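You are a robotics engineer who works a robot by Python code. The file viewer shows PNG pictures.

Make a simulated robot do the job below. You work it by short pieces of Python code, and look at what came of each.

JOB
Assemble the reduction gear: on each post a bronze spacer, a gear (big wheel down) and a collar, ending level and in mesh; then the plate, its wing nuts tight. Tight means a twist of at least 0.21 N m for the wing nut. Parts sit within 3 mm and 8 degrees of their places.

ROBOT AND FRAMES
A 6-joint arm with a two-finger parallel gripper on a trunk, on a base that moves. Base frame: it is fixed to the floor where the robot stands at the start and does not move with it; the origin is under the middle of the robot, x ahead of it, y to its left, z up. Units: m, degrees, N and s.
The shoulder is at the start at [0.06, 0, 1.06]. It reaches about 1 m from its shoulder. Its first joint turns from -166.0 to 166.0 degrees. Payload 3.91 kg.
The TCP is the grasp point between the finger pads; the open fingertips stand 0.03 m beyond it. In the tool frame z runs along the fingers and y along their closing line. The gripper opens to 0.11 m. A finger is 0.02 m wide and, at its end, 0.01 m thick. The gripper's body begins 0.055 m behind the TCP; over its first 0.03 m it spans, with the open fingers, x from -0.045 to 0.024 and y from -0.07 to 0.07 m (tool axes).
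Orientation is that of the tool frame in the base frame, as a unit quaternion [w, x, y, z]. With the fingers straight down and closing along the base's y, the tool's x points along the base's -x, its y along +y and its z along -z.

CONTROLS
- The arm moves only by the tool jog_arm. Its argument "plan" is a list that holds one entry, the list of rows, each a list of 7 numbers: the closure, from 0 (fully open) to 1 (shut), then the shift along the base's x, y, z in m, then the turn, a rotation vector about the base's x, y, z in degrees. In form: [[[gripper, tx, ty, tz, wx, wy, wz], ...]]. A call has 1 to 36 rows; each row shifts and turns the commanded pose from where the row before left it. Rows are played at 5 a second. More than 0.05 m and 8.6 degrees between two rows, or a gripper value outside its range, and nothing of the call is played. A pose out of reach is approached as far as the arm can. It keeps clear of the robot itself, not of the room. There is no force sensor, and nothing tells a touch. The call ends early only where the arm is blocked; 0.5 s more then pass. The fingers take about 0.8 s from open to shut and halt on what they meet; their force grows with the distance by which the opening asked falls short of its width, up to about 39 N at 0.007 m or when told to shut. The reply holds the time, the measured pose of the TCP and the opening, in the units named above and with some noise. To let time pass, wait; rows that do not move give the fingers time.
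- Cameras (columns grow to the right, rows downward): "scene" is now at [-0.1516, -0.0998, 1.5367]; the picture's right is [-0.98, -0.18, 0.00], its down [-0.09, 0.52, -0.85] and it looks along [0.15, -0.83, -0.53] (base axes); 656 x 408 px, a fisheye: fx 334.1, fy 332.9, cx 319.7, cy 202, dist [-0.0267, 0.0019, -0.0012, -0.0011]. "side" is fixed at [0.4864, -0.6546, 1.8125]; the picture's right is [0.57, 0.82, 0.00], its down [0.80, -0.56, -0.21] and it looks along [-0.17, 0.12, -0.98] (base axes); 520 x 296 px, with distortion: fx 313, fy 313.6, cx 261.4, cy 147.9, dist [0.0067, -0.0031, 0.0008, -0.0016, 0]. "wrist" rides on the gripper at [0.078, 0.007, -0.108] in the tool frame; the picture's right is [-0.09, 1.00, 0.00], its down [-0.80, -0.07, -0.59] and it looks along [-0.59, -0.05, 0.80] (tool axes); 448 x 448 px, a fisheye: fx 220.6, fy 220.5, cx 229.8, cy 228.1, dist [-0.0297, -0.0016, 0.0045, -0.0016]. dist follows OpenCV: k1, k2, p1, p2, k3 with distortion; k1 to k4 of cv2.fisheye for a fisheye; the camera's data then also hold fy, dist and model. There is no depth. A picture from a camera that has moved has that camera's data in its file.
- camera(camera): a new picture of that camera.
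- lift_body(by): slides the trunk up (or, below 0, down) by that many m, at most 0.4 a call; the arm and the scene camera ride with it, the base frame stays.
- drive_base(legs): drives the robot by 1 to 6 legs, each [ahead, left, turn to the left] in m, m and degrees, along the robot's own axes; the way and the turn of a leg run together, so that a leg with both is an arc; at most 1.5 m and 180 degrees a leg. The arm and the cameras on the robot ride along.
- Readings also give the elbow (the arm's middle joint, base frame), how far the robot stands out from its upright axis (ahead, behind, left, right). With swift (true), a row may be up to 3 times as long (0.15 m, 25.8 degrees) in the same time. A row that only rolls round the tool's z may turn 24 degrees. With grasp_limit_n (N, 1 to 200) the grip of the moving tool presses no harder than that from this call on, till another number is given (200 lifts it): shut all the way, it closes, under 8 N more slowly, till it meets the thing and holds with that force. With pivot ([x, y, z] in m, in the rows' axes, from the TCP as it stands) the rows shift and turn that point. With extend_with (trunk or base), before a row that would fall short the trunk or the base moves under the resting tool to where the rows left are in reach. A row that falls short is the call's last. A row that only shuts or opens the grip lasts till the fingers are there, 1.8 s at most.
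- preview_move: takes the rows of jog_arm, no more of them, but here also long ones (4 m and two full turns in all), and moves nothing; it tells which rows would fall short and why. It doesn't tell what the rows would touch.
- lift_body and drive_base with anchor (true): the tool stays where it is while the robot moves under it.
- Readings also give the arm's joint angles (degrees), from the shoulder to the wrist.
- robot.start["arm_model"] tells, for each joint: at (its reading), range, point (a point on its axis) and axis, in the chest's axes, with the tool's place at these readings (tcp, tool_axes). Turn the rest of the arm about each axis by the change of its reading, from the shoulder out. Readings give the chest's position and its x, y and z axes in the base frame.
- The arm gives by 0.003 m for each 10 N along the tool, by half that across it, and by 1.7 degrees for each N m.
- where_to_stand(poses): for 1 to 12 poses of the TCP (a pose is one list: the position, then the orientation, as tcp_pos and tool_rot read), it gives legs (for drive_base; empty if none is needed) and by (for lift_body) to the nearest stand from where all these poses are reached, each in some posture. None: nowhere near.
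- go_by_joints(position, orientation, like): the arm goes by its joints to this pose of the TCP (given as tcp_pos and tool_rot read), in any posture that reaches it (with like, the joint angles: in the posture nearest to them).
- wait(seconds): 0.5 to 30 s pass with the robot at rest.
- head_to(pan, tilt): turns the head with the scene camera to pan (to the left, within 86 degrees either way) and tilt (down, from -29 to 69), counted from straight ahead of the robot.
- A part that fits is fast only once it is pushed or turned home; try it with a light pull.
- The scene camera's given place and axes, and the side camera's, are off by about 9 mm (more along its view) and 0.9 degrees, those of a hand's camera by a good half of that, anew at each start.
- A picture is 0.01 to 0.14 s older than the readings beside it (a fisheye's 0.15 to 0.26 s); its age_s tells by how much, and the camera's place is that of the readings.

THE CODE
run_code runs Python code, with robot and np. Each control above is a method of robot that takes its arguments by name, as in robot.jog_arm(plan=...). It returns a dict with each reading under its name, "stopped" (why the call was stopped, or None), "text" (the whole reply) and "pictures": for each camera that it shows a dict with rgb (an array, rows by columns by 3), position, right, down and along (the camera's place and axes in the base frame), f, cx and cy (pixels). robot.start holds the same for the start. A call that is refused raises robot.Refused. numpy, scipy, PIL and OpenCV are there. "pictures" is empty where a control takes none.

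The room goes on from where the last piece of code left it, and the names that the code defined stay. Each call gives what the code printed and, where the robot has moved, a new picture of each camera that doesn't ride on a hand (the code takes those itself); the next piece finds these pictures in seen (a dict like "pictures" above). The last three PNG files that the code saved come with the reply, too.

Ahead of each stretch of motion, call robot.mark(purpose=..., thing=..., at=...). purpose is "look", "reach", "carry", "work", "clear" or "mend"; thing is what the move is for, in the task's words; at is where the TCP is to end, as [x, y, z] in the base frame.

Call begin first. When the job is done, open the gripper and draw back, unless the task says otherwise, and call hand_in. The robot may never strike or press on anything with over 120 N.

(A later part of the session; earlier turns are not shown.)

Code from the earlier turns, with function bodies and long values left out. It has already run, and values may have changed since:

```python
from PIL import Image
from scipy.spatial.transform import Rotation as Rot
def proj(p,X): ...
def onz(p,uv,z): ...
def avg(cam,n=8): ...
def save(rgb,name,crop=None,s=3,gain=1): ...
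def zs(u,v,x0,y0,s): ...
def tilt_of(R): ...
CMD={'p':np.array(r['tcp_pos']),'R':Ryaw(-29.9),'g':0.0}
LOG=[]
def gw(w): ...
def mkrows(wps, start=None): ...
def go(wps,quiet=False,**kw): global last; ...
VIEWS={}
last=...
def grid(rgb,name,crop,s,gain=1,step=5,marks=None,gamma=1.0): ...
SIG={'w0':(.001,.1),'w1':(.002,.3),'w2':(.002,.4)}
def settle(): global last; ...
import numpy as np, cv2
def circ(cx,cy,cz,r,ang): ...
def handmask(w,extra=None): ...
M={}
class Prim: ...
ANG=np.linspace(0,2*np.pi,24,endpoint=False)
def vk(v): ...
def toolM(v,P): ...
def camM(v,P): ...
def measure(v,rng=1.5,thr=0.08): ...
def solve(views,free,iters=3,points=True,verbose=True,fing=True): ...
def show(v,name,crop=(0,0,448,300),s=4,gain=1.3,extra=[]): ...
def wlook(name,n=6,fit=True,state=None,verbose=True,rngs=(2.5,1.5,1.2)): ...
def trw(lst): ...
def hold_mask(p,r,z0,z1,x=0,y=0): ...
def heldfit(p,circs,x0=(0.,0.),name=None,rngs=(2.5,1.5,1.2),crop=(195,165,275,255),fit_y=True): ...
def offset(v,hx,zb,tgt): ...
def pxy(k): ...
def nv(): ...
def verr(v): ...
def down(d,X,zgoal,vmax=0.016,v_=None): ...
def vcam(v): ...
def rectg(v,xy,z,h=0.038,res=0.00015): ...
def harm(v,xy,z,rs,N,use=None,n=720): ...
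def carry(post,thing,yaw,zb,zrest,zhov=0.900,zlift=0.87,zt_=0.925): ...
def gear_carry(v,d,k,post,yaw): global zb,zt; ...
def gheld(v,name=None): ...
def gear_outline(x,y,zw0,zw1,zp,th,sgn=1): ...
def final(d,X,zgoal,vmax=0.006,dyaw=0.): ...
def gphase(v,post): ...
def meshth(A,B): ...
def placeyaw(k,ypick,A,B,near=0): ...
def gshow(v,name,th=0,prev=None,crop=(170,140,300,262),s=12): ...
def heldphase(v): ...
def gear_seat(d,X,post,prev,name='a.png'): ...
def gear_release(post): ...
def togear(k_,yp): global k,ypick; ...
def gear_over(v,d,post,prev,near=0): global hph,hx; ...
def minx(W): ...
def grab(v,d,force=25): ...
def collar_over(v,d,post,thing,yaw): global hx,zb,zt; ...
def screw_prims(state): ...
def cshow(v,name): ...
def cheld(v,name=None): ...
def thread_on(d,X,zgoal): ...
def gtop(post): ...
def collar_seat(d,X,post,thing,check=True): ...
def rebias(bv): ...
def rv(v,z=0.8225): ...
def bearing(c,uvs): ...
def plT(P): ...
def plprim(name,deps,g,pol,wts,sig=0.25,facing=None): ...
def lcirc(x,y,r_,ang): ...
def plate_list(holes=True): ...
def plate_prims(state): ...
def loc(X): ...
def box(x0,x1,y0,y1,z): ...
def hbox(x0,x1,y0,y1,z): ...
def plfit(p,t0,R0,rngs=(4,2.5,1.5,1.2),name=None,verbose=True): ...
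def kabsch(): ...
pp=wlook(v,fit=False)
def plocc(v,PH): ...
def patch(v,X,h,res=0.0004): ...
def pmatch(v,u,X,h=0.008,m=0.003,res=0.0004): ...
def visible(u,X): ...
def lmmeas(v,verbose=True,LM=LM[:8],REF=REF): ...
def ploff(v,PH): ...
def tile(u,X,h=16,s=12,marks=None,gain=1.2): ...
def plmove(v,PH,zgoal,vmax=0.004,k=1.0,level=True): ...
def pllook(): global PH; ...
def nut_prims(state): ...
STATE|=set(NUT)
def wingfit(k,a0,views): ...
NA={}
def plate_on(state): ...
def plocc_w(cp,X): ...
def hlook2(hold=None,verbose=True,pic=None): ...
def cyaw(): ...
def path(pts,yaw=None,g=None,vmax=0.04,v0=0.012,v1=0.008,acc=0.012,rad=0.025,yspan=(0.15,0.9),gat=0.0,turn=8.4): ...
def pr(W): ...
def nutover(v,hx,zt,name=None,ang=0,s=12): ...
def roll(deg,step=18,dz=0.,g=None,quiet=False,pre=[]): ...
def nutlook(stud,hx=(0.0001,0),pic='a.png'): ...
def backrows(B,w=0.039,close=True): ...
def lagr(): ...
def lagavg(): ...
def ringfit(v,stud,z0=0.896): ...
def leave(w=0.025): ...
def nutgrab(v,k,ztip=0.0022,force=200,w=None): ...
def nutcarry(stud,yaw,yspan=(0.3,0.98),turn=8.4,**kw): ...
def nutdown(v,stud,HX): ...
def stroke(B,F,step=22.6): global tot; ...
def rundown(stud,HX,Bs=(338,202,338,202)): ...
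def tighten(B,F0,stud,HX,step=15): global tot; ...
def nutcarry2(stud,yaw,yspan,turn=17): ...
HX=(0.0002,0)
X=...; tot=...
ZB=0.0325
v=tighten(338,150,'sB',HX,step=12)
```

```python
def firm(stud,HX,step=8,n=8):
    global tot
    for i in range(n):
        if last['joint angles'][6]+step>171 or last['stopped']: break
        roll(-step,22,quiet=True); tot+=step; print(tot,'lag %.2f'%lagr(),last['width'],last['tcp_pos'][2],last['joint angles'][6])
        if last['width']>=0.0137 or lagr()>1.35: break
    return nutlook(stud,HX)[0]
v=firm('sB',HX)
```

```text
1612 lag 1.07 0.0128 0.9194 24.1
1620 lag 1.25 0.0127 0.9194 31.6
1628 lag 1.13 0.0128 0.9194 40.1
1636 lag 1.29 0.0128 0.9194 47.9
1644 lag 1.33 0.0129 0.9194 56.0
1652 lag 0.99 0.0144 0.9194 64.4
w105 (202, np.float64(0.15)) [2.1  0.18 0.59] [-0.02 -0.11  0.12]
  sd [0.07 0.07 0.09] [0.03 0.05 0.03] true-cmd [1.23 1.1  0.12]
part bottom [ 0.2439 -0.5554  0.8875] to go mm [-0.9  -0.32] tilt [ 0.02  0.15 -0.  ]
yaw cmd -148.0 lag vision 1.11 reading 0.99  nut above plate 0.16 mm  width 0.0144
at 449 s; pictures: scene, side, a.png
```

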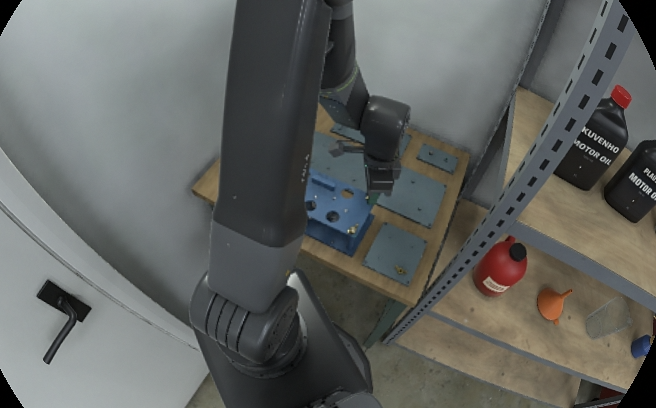

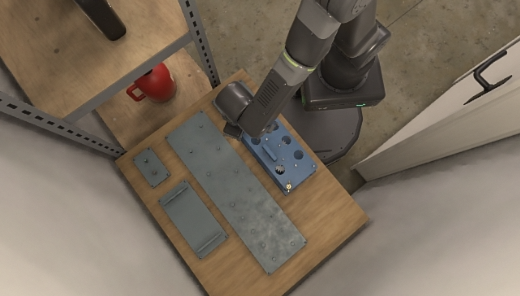

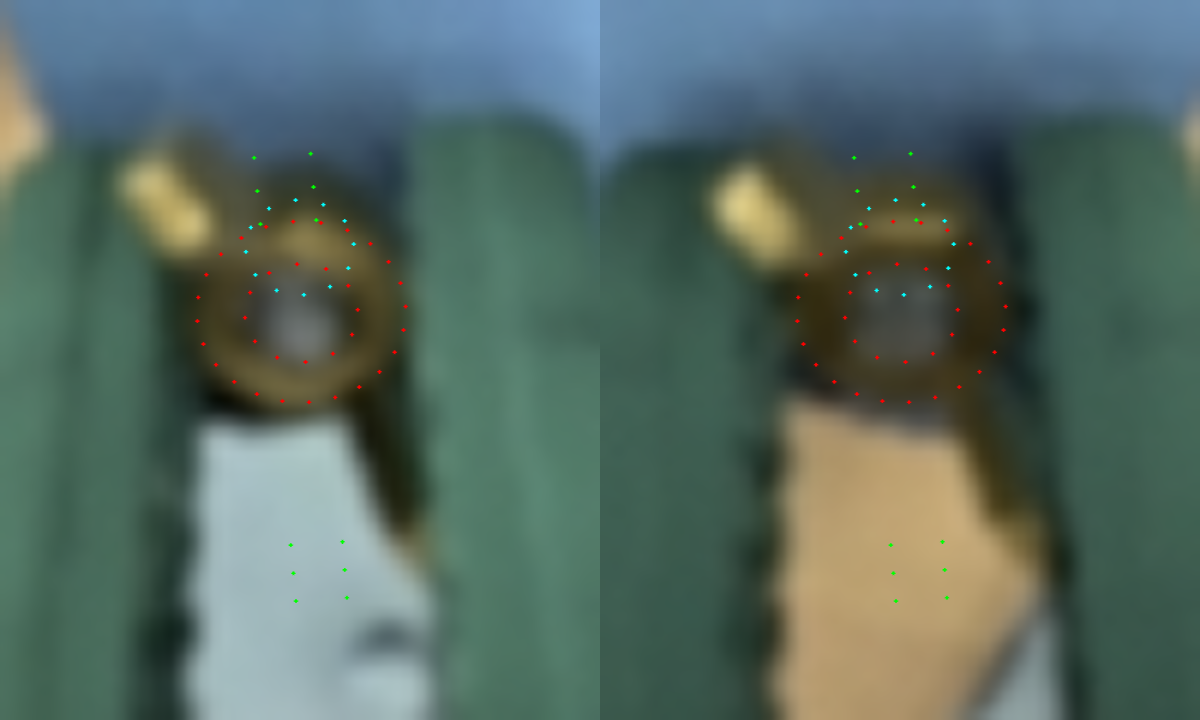

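```python
STATE.add('NsB'); leave(0.025)
k='n1'; q=pxy(k); robot.mark(purpose='reach',thing='wing nut',at=[float(q[0]),float(q[1]),0.841]); p=CMD['p']
W=path([[p[0],p[1],0.958],[q[0]+0.005,q[1]-0.003,0.95],[q[0],q[1]-0.001,0.90],[q[0],q[1]-0.001,0.865]],yaw=NA[k]-180,v0=0.008,v1=0.005,acc=0.009,rad=0.03,yspan=(0.17,0.6),g=gw(0.021),gat=0.06); pr(W); print(minx(W))
print(robot.preview_move(plan=[mkrows(W)[0]])['text'][:200])
assert min(minx(W))>0.045
go(W); settle(); v=hlook2(pic='a.png')
```

```text
[[   0.243   -0.557    0.927 -148.   ]
 [   0.243   -0.557    0.943 -149.   ]
 [   0.228   -0.547    0.956 -156.   ]
 [   0.2     -0.529    0.955 -163.   ]
 [   0.169   -0.508    0.953 -170.   ]
 [   0.138   -0.487    0.952 -177.   ]
 [   0.112   -0.471    0.934  179.   ]
 [   0.109   -0.469    0.904  179.   ]
 [   0.108   -0.469    0.883  179.   ]
 [   0.108   -0.469    0.87   179.   ]
 [   0.108   -0.469    0.865  179.   ]]
[0.158, 0.158, 0.149, 0.129, 0.106, 0.083, 0.061, 0.058, 0.057, 0.057, 0.057]
every row is in reach
t 452.4 tcp [ 0.1082 -0.4665  0.8647] err(mm) [ 0.3  2.3 -0.3] yaw 179.20 rot err [-0.   -0.34  0.01] w 0.0211 J [76.9, 39.7, 0.0, 118.7, 0.8, 21.6, 73.3] stopped None
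w106 (75, np.float64(0.15)) [ 0.98  0.98 -0.55] [0.02 0.   0.04]
  sd [0.21 0.13 0.25] [0.09 0.1  0.06] true-cmd [ 1.58  3.17 -0.35]
at 453 s; pictures: scene, side, a.png
```

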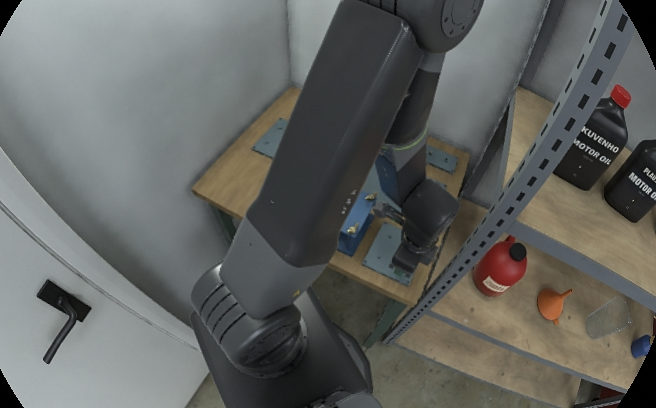

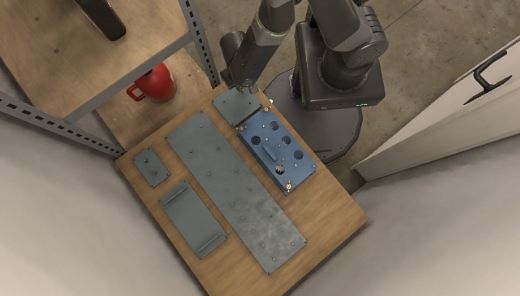

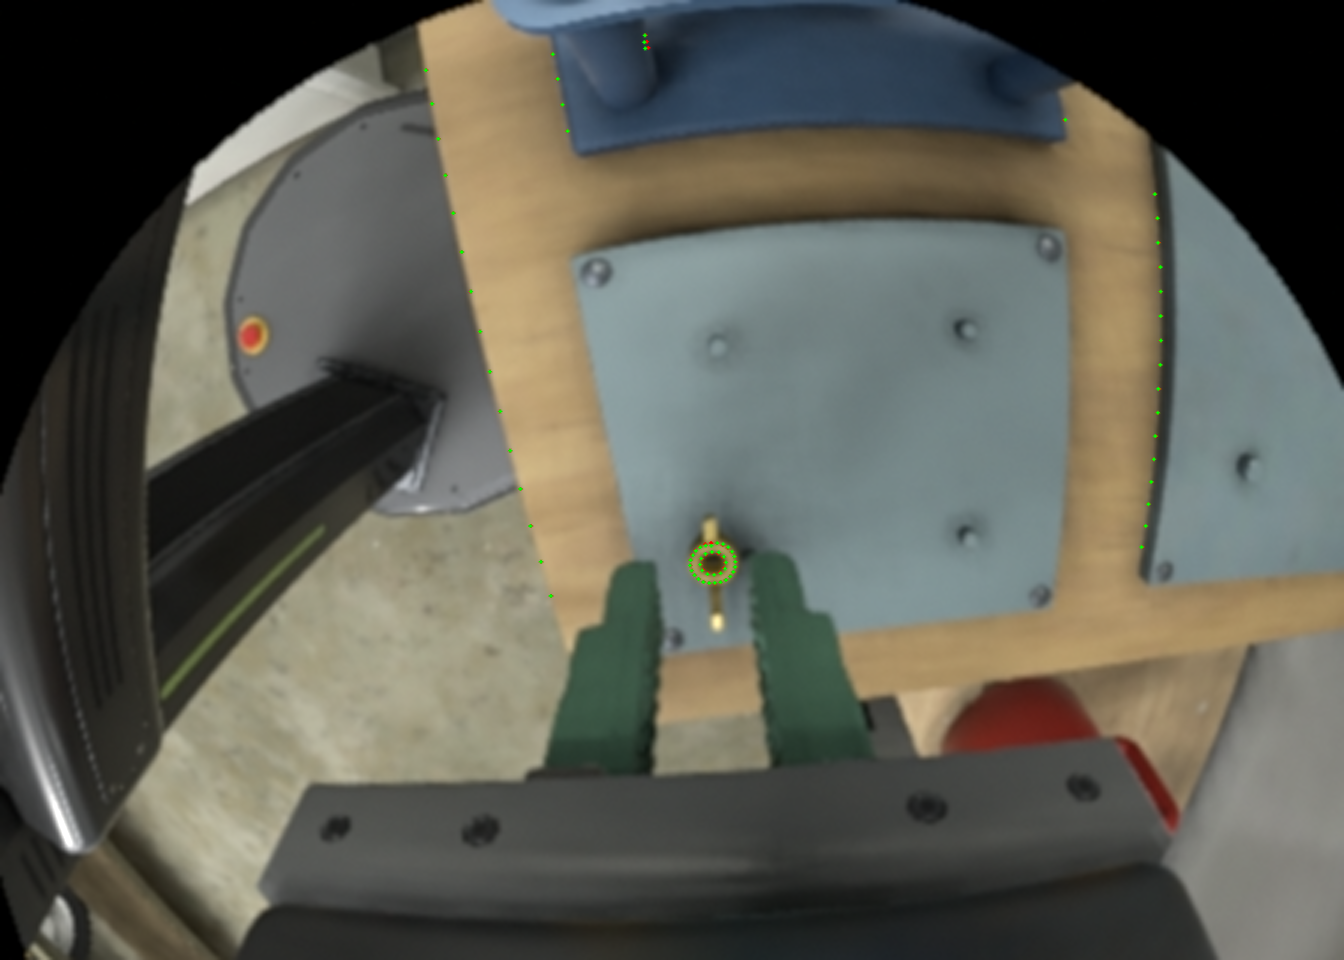

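```python
print(trw([(u,zs(*uv,0,0,3)) for u,uv in [('w106',(717,346)),('w97',(449,489)),('w89',(854,570))]]),trw([(u,zs(*uv,0,0,3)) for u,uv in [('w106',(968,330)),('w97',(679,440)),('w73',(480,572))]]))
v,h=nutgrab(v,'n1',ztip=0.0038)
```

```text
(array([ 0.1654, -0.4741,  0.8099]), array([ 0. , -0. , -0.2, -0. , -0.2, -0. ])) (array([ 0.1691, -0.5383,  0.8102]), array([-0.5, -0.1, -0.1, -0. , -0.6,  0.1]))
d [ -1.75  -2.18 -23.94] e [ 0.23  0.32 -0.1 ]
t 454.5 tcp [ 0.1063 -0.4692  0.846 ] err(mm) [-0.1  1.5  5. ] yaw 179.20 rot err [-0.57 -0.11  0.01] w 0.0111 J [76.7, 43.2, 0.0, 118.3, 0.9, 18.0, 73.3] stopped None
w107 (41, np.float64(0.18)) [-0.01  0.23 -0.78] [ 0.02 -0.03  0.06]
  sd [0.66 0.23 0.24] [0.1  0.1  0.08] true-cmd [-0.1   1.69  4.26]
nut top in hand [ 1.52 -1.49 30.04]
at 455 s; pictures: scene, side, a.png
```

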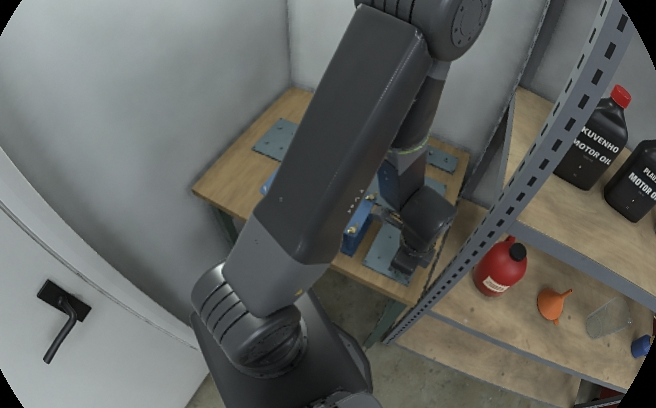

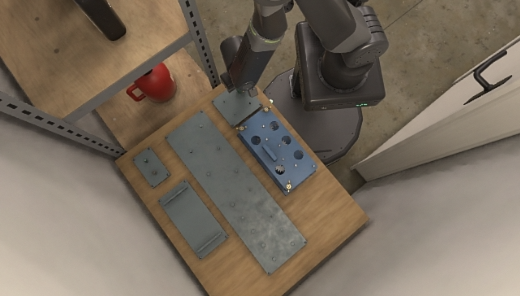

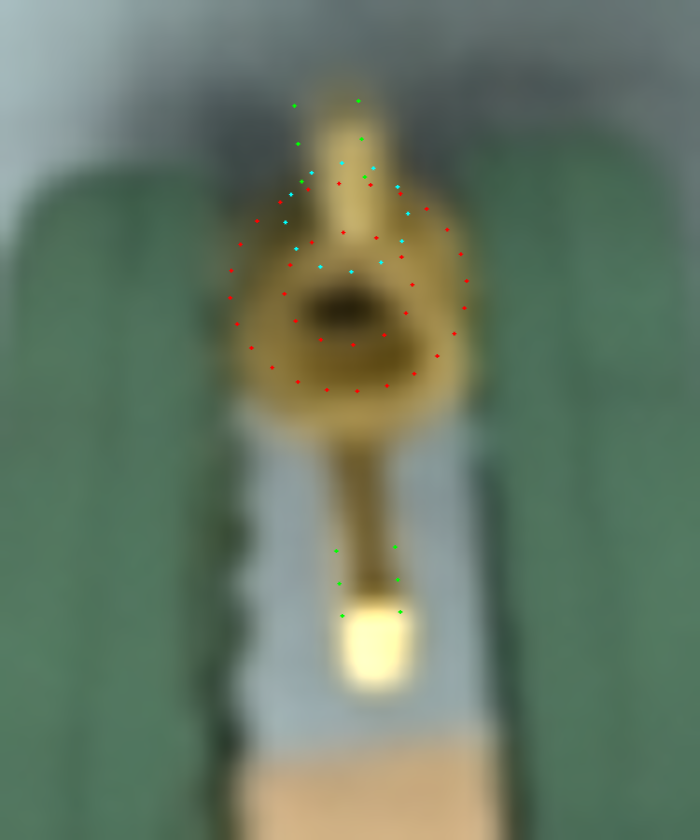

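```python
print(last['text']); print(LOG[-1][1]['text']); print(CMD)
show(v,'a.png',(0,0,448,320),3)
c=avg('scene',6); save(c['rgb'],'b.png',(350,150,500,310),7,1.6)
c=avg('side',6); save(c['rgb'],'c.png',(170,0,310,130),8,1.6)
```

```text
time: 455.0
tcp_pos: [0.1063, -0.4692, 0.846]
tool_rot: [0.005, 1.0, -0.007, 0.001]
width: 0.011
joint angles: [76.7, 43.2, 0.0, 118.3, 0.9, 18.1, 73.3]
elbow: [0.1886, -0.4216, 1.4076]
trunk travel left (down, up): [-0.475, 0.065]
robot x, y, heading: [0.2125, -0.1455, -29.8]
stands out: [0.28, 0.28, 0.28, 0.393]
chest position: [0.2098, -0.1469, 1.0593]
chest axes: [[0.8669, -0.4984, 0.0003], [0.4984, 0.8669, 0.001], [-0.0008, -0.0008, 1.0]]
head pan, tilt: [-28.0, 55.0]
time: 454.5
tcp_pos: [0.1063, -0.4692, 0.846]
tool_rot: [0.005, 1.0, -0.007, 0.001]
width: 0.0111
joint angles: [76.7, 43.2, 0.0, 118.3, 0.9, 18.0, 73.3]
elbow: [0.1886, -0.4216, 1.4076]
joints allow a turn about the tool's z of: [100.0, -240.0]
trunk travel left (down, up): [-0.475, 0.065]
robot x, y, heading: [0.2125, -0.1455, -29.8]
stands out: [0.28, 0.28, 0.28, 0.393]
chest position: [0.2098, -0.1468, 1.0594]
chest axes: [[0.867, -0.4984, 0.0003], [0.4984, 0.867, 0.0009], [-0.0007, -0.0007, 1.0]]
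head pan, tilt: [-28.0, 55.0]
{'p': array([ 0.1064, -0.4707,  0.841 ]), 'R': Rotation.from_matrix(array([[ 0.9999, -0.0141,  0.    ],
                            [-0.0141, -0.9999, -0.    ],
                            [ 0.    ,  0.    , -1.    ]])), 'g': 1.0}
at 455 s; pictures: a.png, b.png, c.png
```

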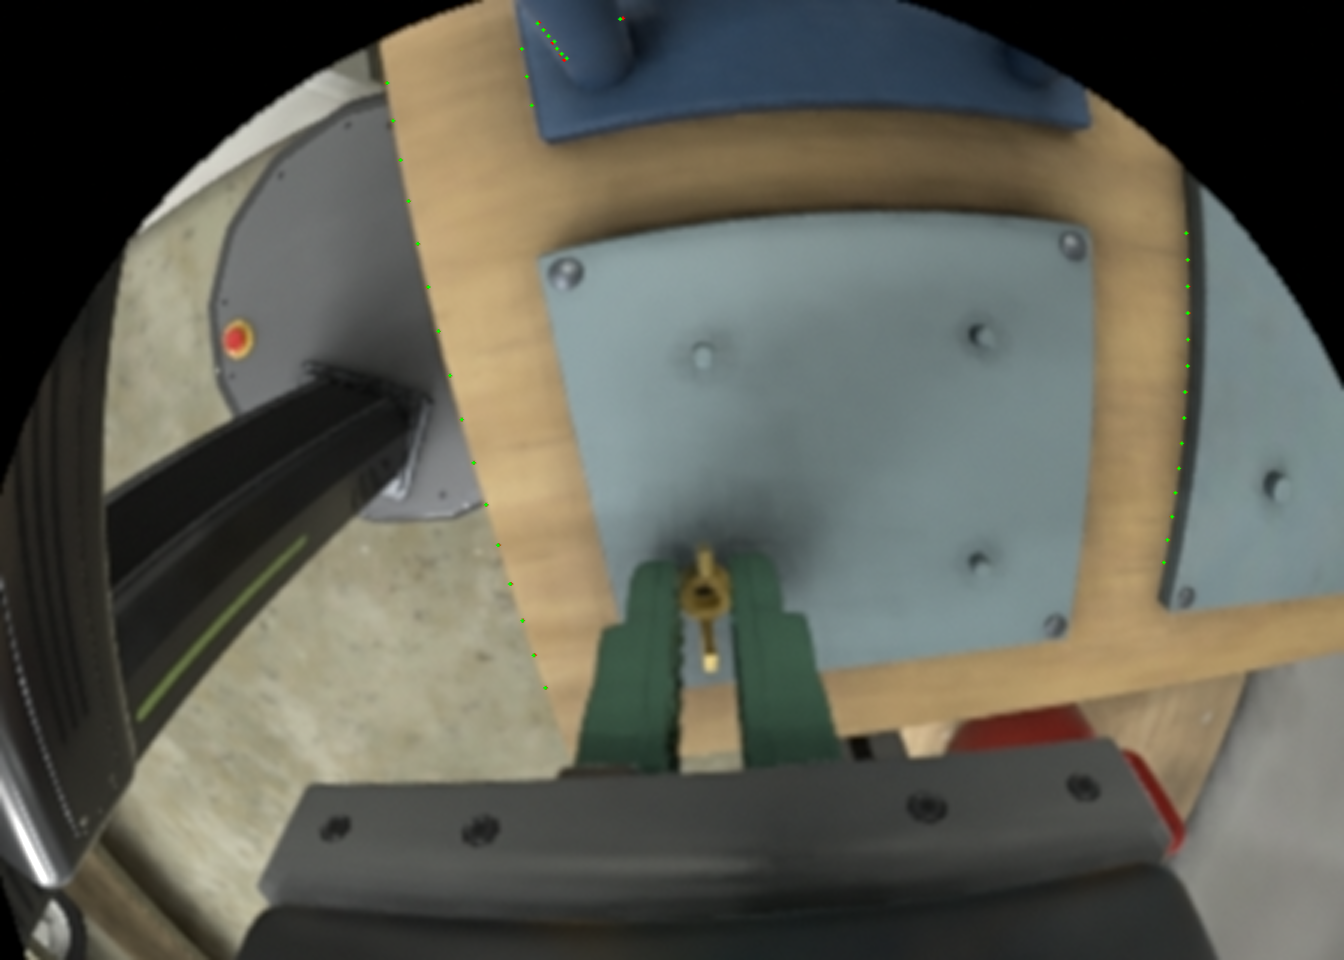

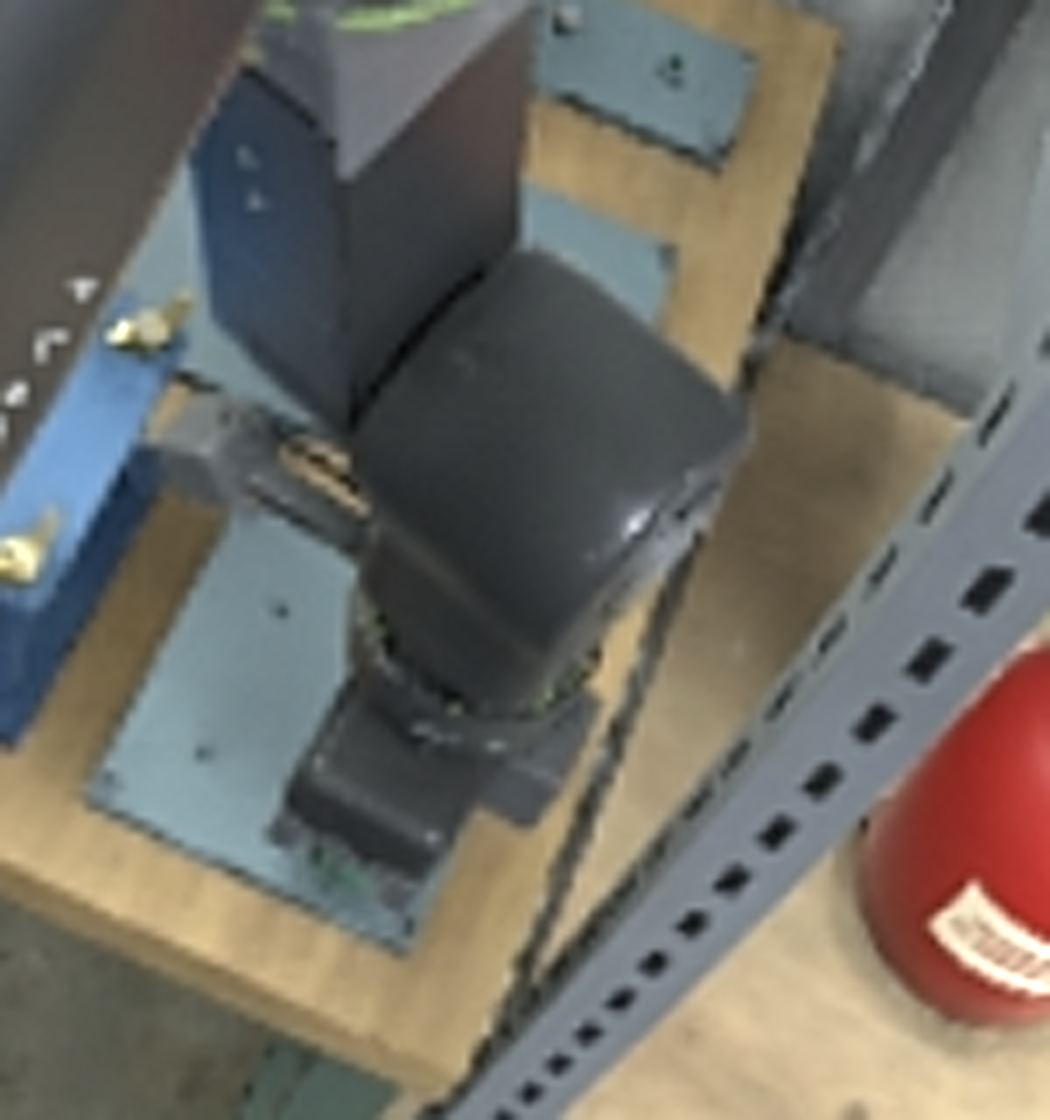

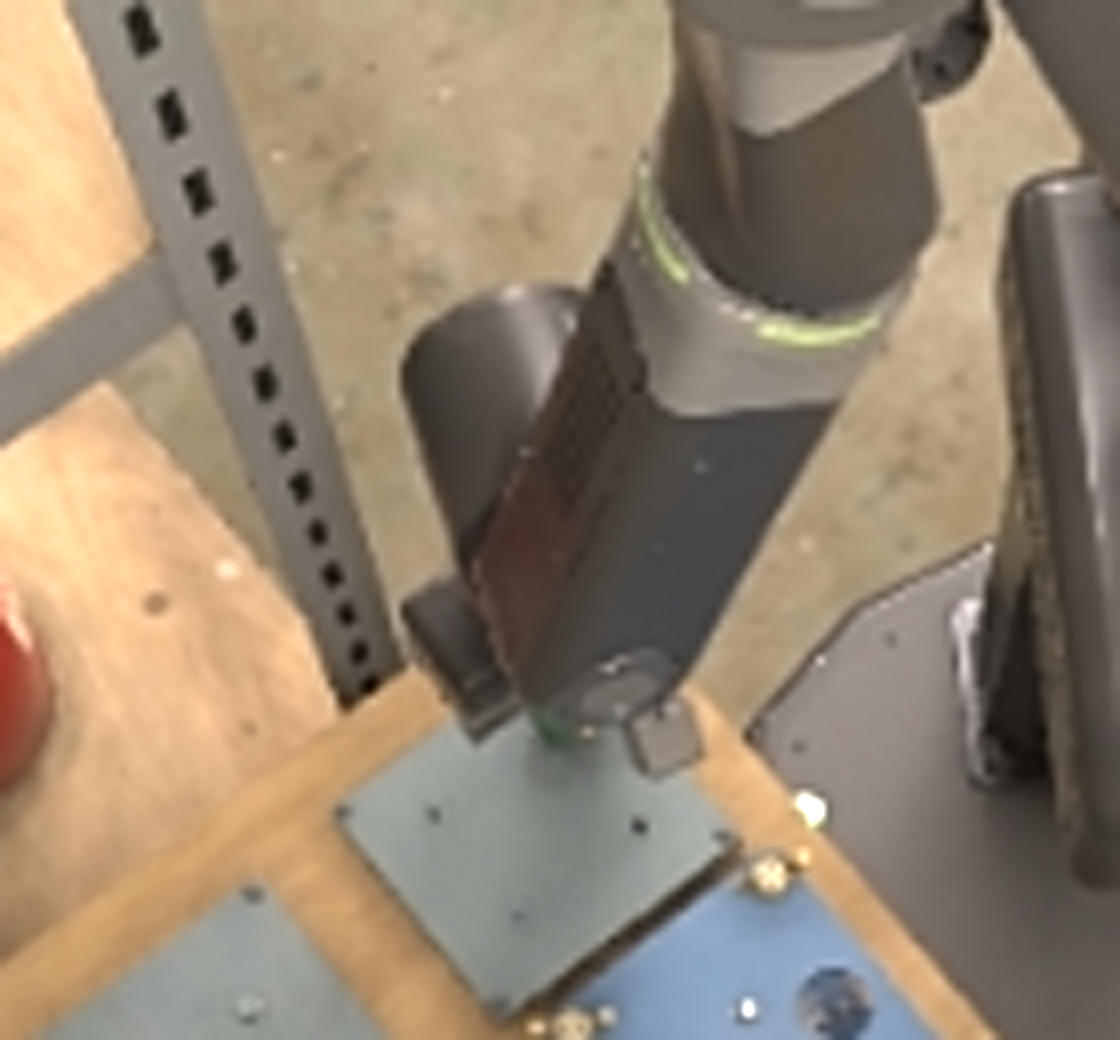

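```python
PG={'D':(0.1654,-0.4741),'C':(0.1691,-0.5381),'B':(0.1113,-0.5413)}
rowsI=[]
for nm in 'DCB':
    T=[]
    for u in ['w106','w107','w97','w98','w89','w99','w75']:
        x,y=PG[nm]; T.append(tile(u,np.r_[x,y,0.810],9,12,[(circ(x,y,0.807,0.002,ANG[::2])[0],(255,0,0)),(circ(x,y,0.810,0.002,ANG[::2])[0],(0,255,0)),(circ(x,y,0.815,0.002,ANG[::2])[0],(0,0,255))],gain=1.5))
    rowsI.append(np.hstack(T))
Image.fromarray(np.vstack(rowsI)).save('a.png')
Image.fromarray(np.hstack([nutover('w98',(0.0002,0),0.024,s=10),nutover('w107',(-0.0008,0),0.030,s=10),nutover('w107',(0.001,0),0.026,s=10)])).save('b.png')
```

```text
at 455 s; pictures: a.png, b.png
```

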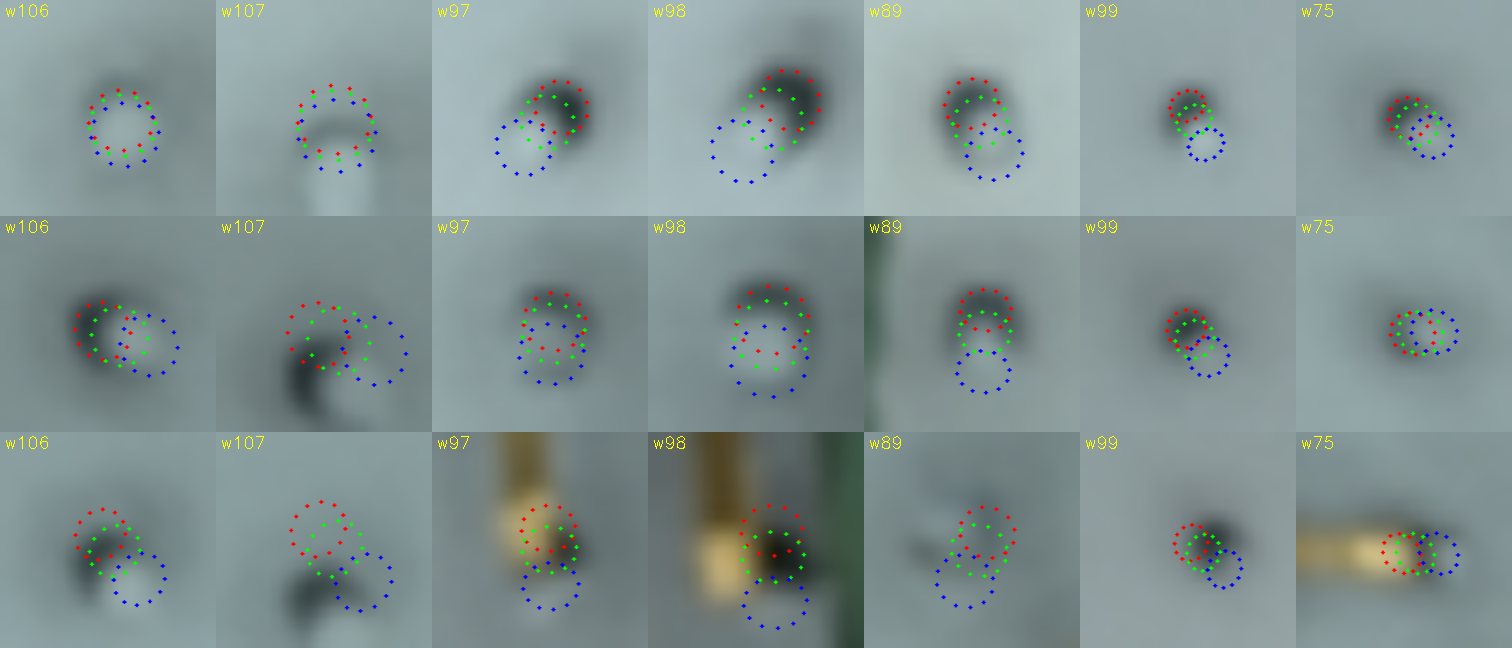

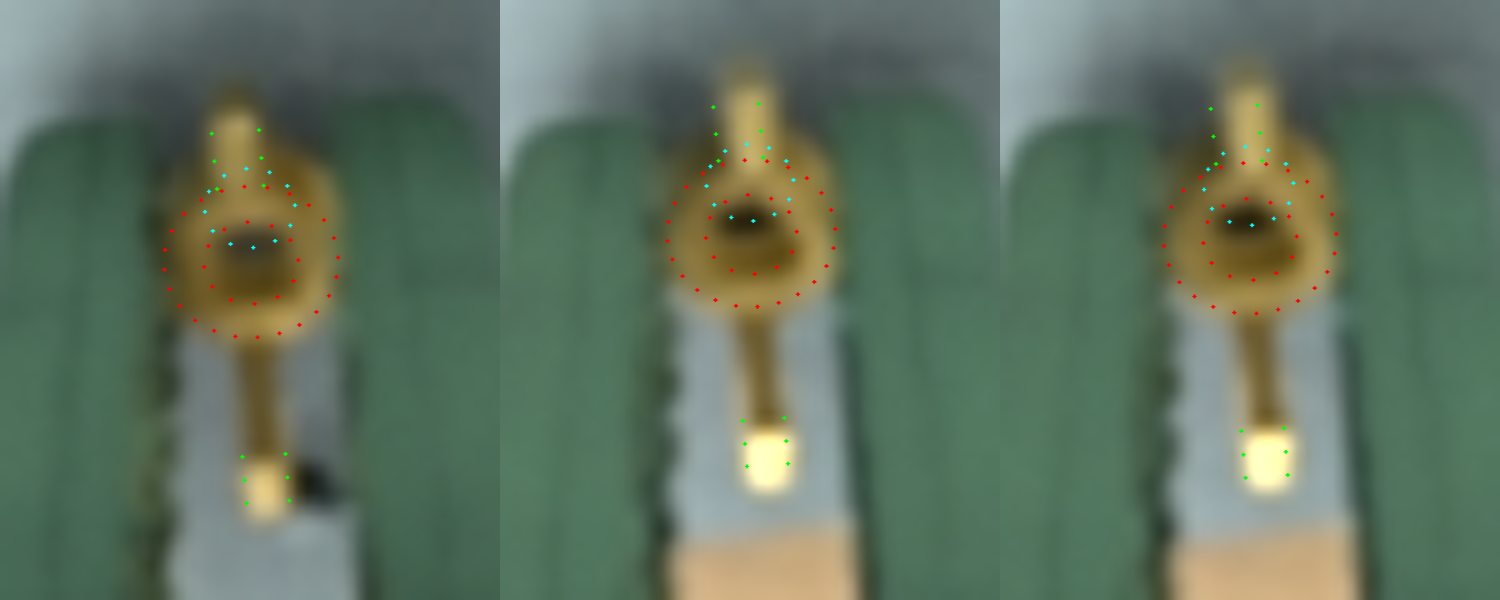

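```python
def pegtop(u,X0):
    cam=camM(u,M); return proj(cam,X0)[0]
Xs={}
for nm,L in {'D':[('w106',(717,346))],'C':[]}.items(): pass
# match nut tray bolts and pegs against the hover picture
LM2=[onz(camM('w106',M),zs(*uv,0,0,3),z)[0] for uv,z in [((596,272),0.808),((1048,248),0.808),((1040,596),0.808),((717,346),0.812),((966,329),0.810),((966,535),0.810),((1163,571),0.808)]]
def lm2(v,refs=('w106',),verbose=True,m=0.005):
    out=[]; cam=camM(v,M)
    for X in LM2:
        if not visible(v,X): continue
        d,c=pmatch(v,'w106',X,h=0.007,m=m)
        if d is None or c<0.75: continue
        if verbose: print(np.round(X,3),np.round(d*1e3,2),round(c,2))
        q=proj(cam,X+np.r_[d,0])[0]; out.append((Prim('lm',[],lambda P,cp,X=X:(np.array([X,X]),None,None),sig=0.12),np.arange(2),np.array([q,q]),np.eye(2),np.ones(2)))
    return out
def refit2(v):
    for it in range(3):
        L_=lm2(v,verbose=it==2)
        if it==0:
            for m in L_: m[0].sig=1.0
            VIEWS[v]['meas']=L_; SIG[v]=(.003,.12)
        else: measure(v,1.5); VIEWS[v]['meas']+=L_
        solve([v],vk(v),3,verbose=it==2)
    pt,Rt=toolM(v,M); print('tcp',pt,'true-cmd',np.round(verr(v)*1e3,2),'tilt',tilt_of(Rot.from_matrix(Rt))); return pt,Rt
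pt,Rt=refit2('w107'); print('nut top in hand',Rt.T@(np.r_[pxy('n1'),M['nz']]-pt)*1e3)
```

```text
[ 0.188 -0.447  0.808] [0.06 0.03] 0.98
[ 0.195 -0.564  0.808] [0.1  0.01] 0.95
[ 0.087 -0.571  0.808] [-0.01 -0.03] 0.96
[ 0.166 -0.474  0.812] [-0.03  0.2 ] 0.91
[ 0.169 -0.538  0.81 ] [0.05 0.09] 0.98
[ 0.11  -0.541  0.81 ] [-0.18 -0.18] 0.95
[ 0.096 -0.621  0.808] [-0.1  -0.07] 0.98
w107 (50, np.float64(0.14)) [ 2.72  0.25 -0.87] [ 0.06 -0.09  0.09]
tcp [ 0.109  -0.4689  0.8451] true-cmd [2.63 1.71 4.18] tilt [-0.5165 -0.2002 -0.0009]
nut top in hand [-1.2406 -1.4128 29.9449]
at 455 s; pictures: none, as the robot has not moved
```

```python
q=pxy('n1'); robot.mark(purpose='mend',thing='wing nut',at=[float(q[0]),float(q[1]),0.8465]); p=CMD['p']
go([(p+[0,0,0.004],None,None),(None,None,gw(0.017)),(p+[-0.001,0.001,0.006],None,None)]); settle()
v=nv(); pp=wlook(v,6,fit=False); pp['occf']=plocc_w; pt,Rt=refit2(v); h=Rt.T@(np.r_[pxy('n1'),M['nz']]-pt); print('nut top in hand if unmoved',h*1e3)
nutover(v,h[:2],h[2],'a.png',s=14)
```

```text
t 456.4 tcp [ 0.1053 -0.4665  0.8478] err(mm) [-0.1  3.2  0.8] yaw 179.20 rot err [0.   0.11 0.01] w 0.017 J [76.8, 42.6, 0.0, 118.4, -0.2, 19.0, 74.3] stopped None
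Traceback (most recent call last):
  File "code132", line 3, in <module>
    v=nv(); pp=wlook(v,6,fit=False); pp['occf']=plocc_w; pt,Rt=refit2(v); h=Rt.T@(np.r_[pxy('n1'),M['nz']]-pt); print('nut top in hand if unmoved',h*1e3)
                                                               ~~~~~~^^^
  File "code131", line 18, in refit2
    L_=lm2(v,verbose=it==2)
  File "code131", line 10, in lm2
    if not visible(v,X): continue
           ~~~~~~~^^^^^
  File "code85", line 19, in visible
    return VIEWS[u]['mask'][int(uv[1]),int(uv[0])]==0 and np.hypot(uv[0]-229.8,uv[1]-228.1)<226
           ~~~~~~~~^^^^^^^^
KeyError: 'mask'
at 457 s; pictures: scene, side
```

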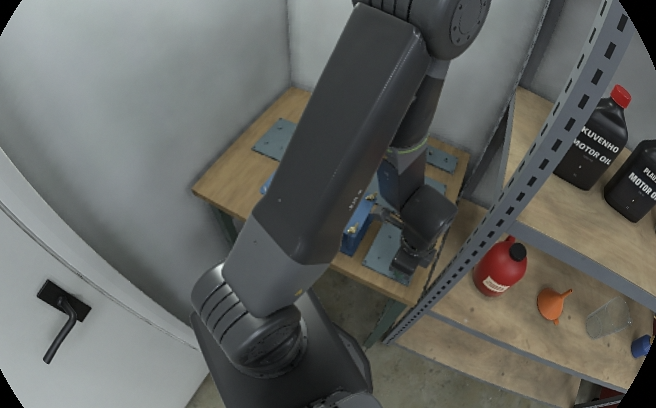

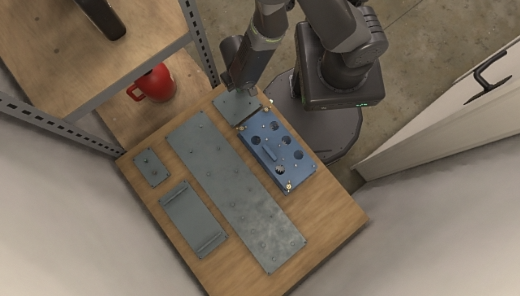

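```python
pp['mask']=handmask(pp['width']); pt,Rt=refit2(v); h=Rt.T@(np.r_[pxy('n1'),M['nz']]-pt); print('nut top in hand if unmoved',h*1e3)
hx=heldfit(pp,[(h[2],0.0061,np.r_[100:170:8,195:265:8],-1,[1,0,-1]),(h[2],0.0033,np.r_[0:360:20],+1,[1,0,-1])],x0=h[:2],rngs=(3,2,1.5))
Image.fromarray(np.hstack([nutover(v,h[:2],h[2],s=14),nutover(v,hx,h[2],s=14)])).save('a.png'); print(pt+Rt@np.r_[hx,h[2]])
```

```text
[ 0.188 -0.447  0.808] [-0.07 -0.04] 0.98
[ 0.195 -0.564  0.808] [-0.03 -0.01] 0.98
[ 0.087 -0.571  0.808] [-0.01 -0.07] 0.96
[ 0.166 -0.474  0.812] [0.06 0.21] 0.89
[ 0.169 -0.538  0.81 ] [0.05 0.09] 0.97
[ 0.11  -0.541  0.81 ] [-0.08 -0.33] 0.97
[ 0.096 -0.621  0.808] [-0.11 -0.07] 0.98
w108 (49, np.float64(0.15)) [ 2.67 -1.03  0.91] [ 0.01 -0.07  0.09]
tcp [ 0.108  -0.4674  0.8485] true-cmd [2.59 2.22 1.55] tilt [ 0.1209  0.0411 -0.    ]
nut top in hand if unmoved [-0.0457  0.4282 33.3373]
held xy mm [-0.2  0.1] dr [-0.01  0.19] n [18, 18]
[ 0.1077 -0.4675  0.8152]
at 457 s; pictures: a.png
```

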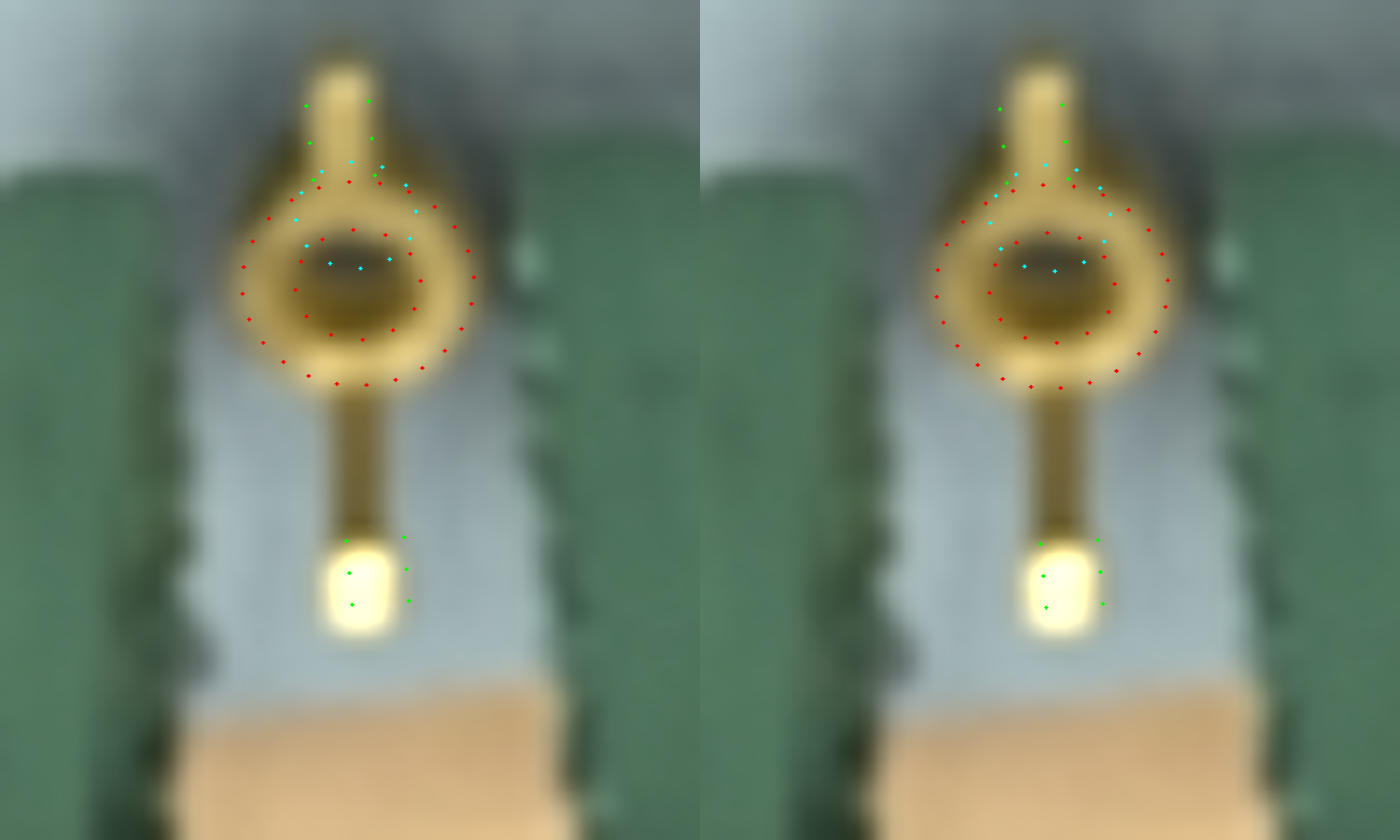

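```python
p=CMD['p']; go([(p+[-0.0002,0,-0.0021],None,None),(None,None,None),(None,None,1.0)],grasp_limit_n=200); settle()
u=v; v=nv(); pp=wlook(v,6,fit=False); pp['occf']=plocc_w; hold_mask(pp,0.016,0.02,0.04); pt,Rt=refit2(v); h=Rt.T@(np.r_[0.1077,-0.4675,M['nz']]-pt); print('nut top in hand if unmoved',h*1e3)
nutover(v,(h[0],0),h[2],'a.png',s=14)
```

```text
t 458.2 tcp [ 0.1056 -0.4663  0.8455] err(mm) [0.4 3.4 0.6] yaw 179.20 rot err [0.12 0.11 0.01] w 0.0112 J [76.9, 43.1, 0.0, 118.4, -0.1, 18.4, 74.1] stopped None
[ 0.188 -0.447  0.808] [-0.04 -0.02] 0.98
[ 0.195 -0.564  0.808] [ 0.03 -0.02] 0.94
[ 0.087 -0.571  0.808] [ 0.01 -0.08] 0.97
[ 0.166 -0.474  0.812] [0.1  0.23] 0.95
[ 0.169 -0.538  0.81 ] [0.03 0.07] 0.97
[ 0.11  -0.541  0.81 ] [-0.14 -0.1 ] 0.98
[ 0.096 -0.621  0.808] [-0.24 -0.12] 0.97
w109 (49, np.float64(0.13)) [ 1.79 -0.61 -0.11] [ 0.01 -0.1   0.03]
tcp [ 0.1074 -0.4669  0.8454] true-cmd [2.2  2.75 0.54] tilt [ 0.1269  0.0132 -0.    ]
nut top in hand if unmoved [ 0.3303  0.6537 30.2202]
at 459 s; pictures: scene, side, a.png
```

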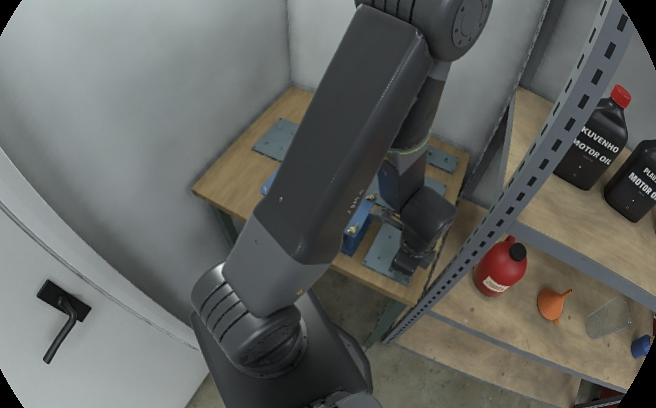

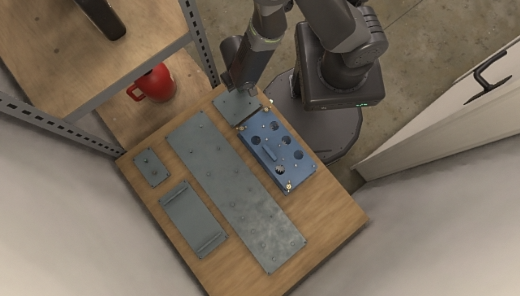

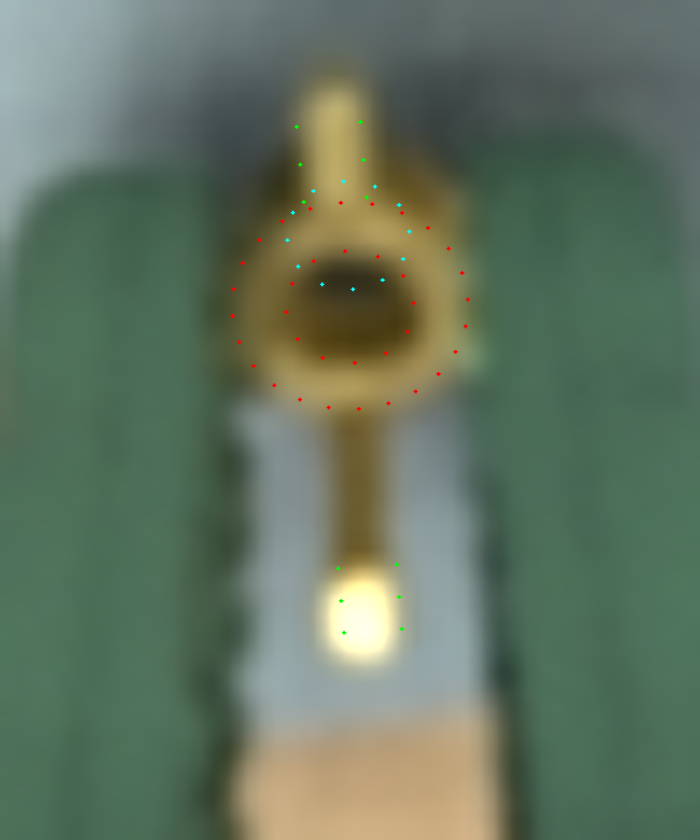

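```python
p=CMD['p']; go([(None,None,gw(0.016)),(p+[0.0002,-0.0005,0.0021],None,None),(None,None,None),(None,None,1.0)]); settle()
u=v; v=nv(); pp=wlook(v,6,fit=False); pp['occf']=plocc_w; hold_mask(pp,0.016,0.02,0.04); pt,Rt=refit2(v); h=Rt.T@(np.r_[0.1077,-0.4670,M['nz']]-pt); print('nut top in hand if unmoved',h*1e3)
nutover(v,(h[0],0),h[2],'a.png',s=14)
```

```text
t 460.5 tcp [ 0.1056 -0.4684  0.8479] err(mm) [0.2 1.8 0.9] yaw 179.20 rot err [ 0.11 -0.    0.01] w 0.0019 J [77.0, 42.8, 0.0, 118.2, 0.1, 19.1, 73.8] stopped None
[ 0.188 -0.447  0.808] [-0.07  0.01] 0.97
[ 0.195 -0.564  0.808] [-0.04 -0.01] 0.95
[ 0.087 -0.571  0.808] [-0.1  -0.03] 0.98
[ 0.166 -0.474  0.812] [0.1  0.46] 0.88
[ 0.169 -0.538  0.81 ] [0.1  0.09] 0.95
[ 0.11  -0.541  0.81 ] [ 0.08 -0.13] 0.97
[ 0.096 -0.621  0.808] [-0.23 -0.07] 0.98
w110 (51, np.float64(0.14)) [ 1.38  0.7  -0.61] [ 0.03 -0.07  0.06]
tcp [ 0.107  -0.4677  0.8473] true-cmd [1.6  2.46 0.33] tilt [ 0.1489 -0.1863  0.0002]
nut top in hand if unmoved [ 0.6075 -0.6264 32.1195]
at 461 s; pictures: scene, side, a.png
```

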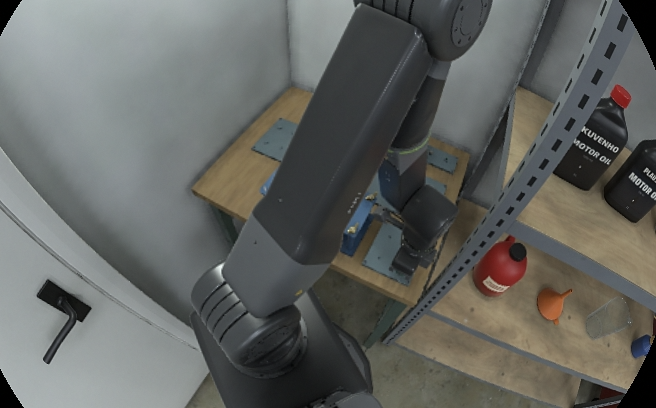

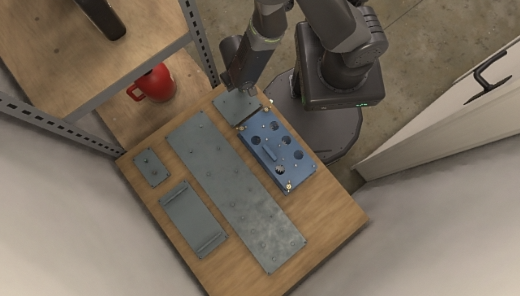

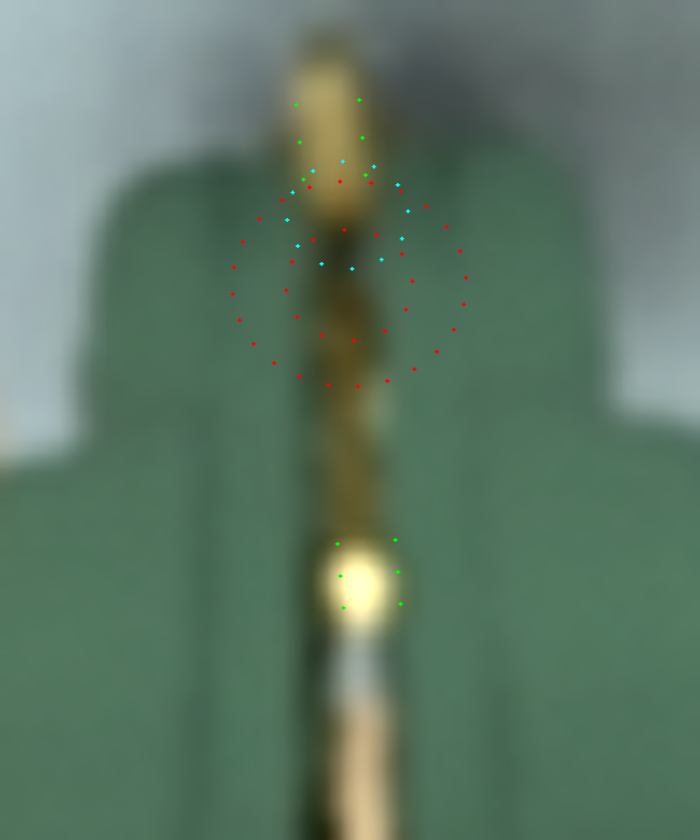

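```python
ZB=0.0403; q=pxy('sD'); robot.mark(purpose='carry',thing='wing nut',at=[float(q[0]),float(q[1]),0.891+ZB]); p=CMD['p']
go(path([p+[0,0.0005,0.012],p+[0.004,0.001,0.024]],v0=0.004,v1=0.006,acc=0.004,rad=0.005)); settle()
u=v; v=nv(); pp=wlook(v,6,fit=False)
Image.fromarray(np.hstack([grid(VIEWS[w]['rgb'],None,(210,165,260,235),12,1.8) for w in(u,v)])).save('a.png')
```

```text
t 462.2 tcp [ 0.108  -0.4685  0.8723] err(mm) [-1.4  0.7  1.3] yaw 179.20 rot err [-0.   -0.11  0.01] w 0.0019 J [76.4, 38.4, 0.0, 118.6, 0.0, 23.1, 74.5] stopped None
at 463 s; pictures: scene, side, a.png
```

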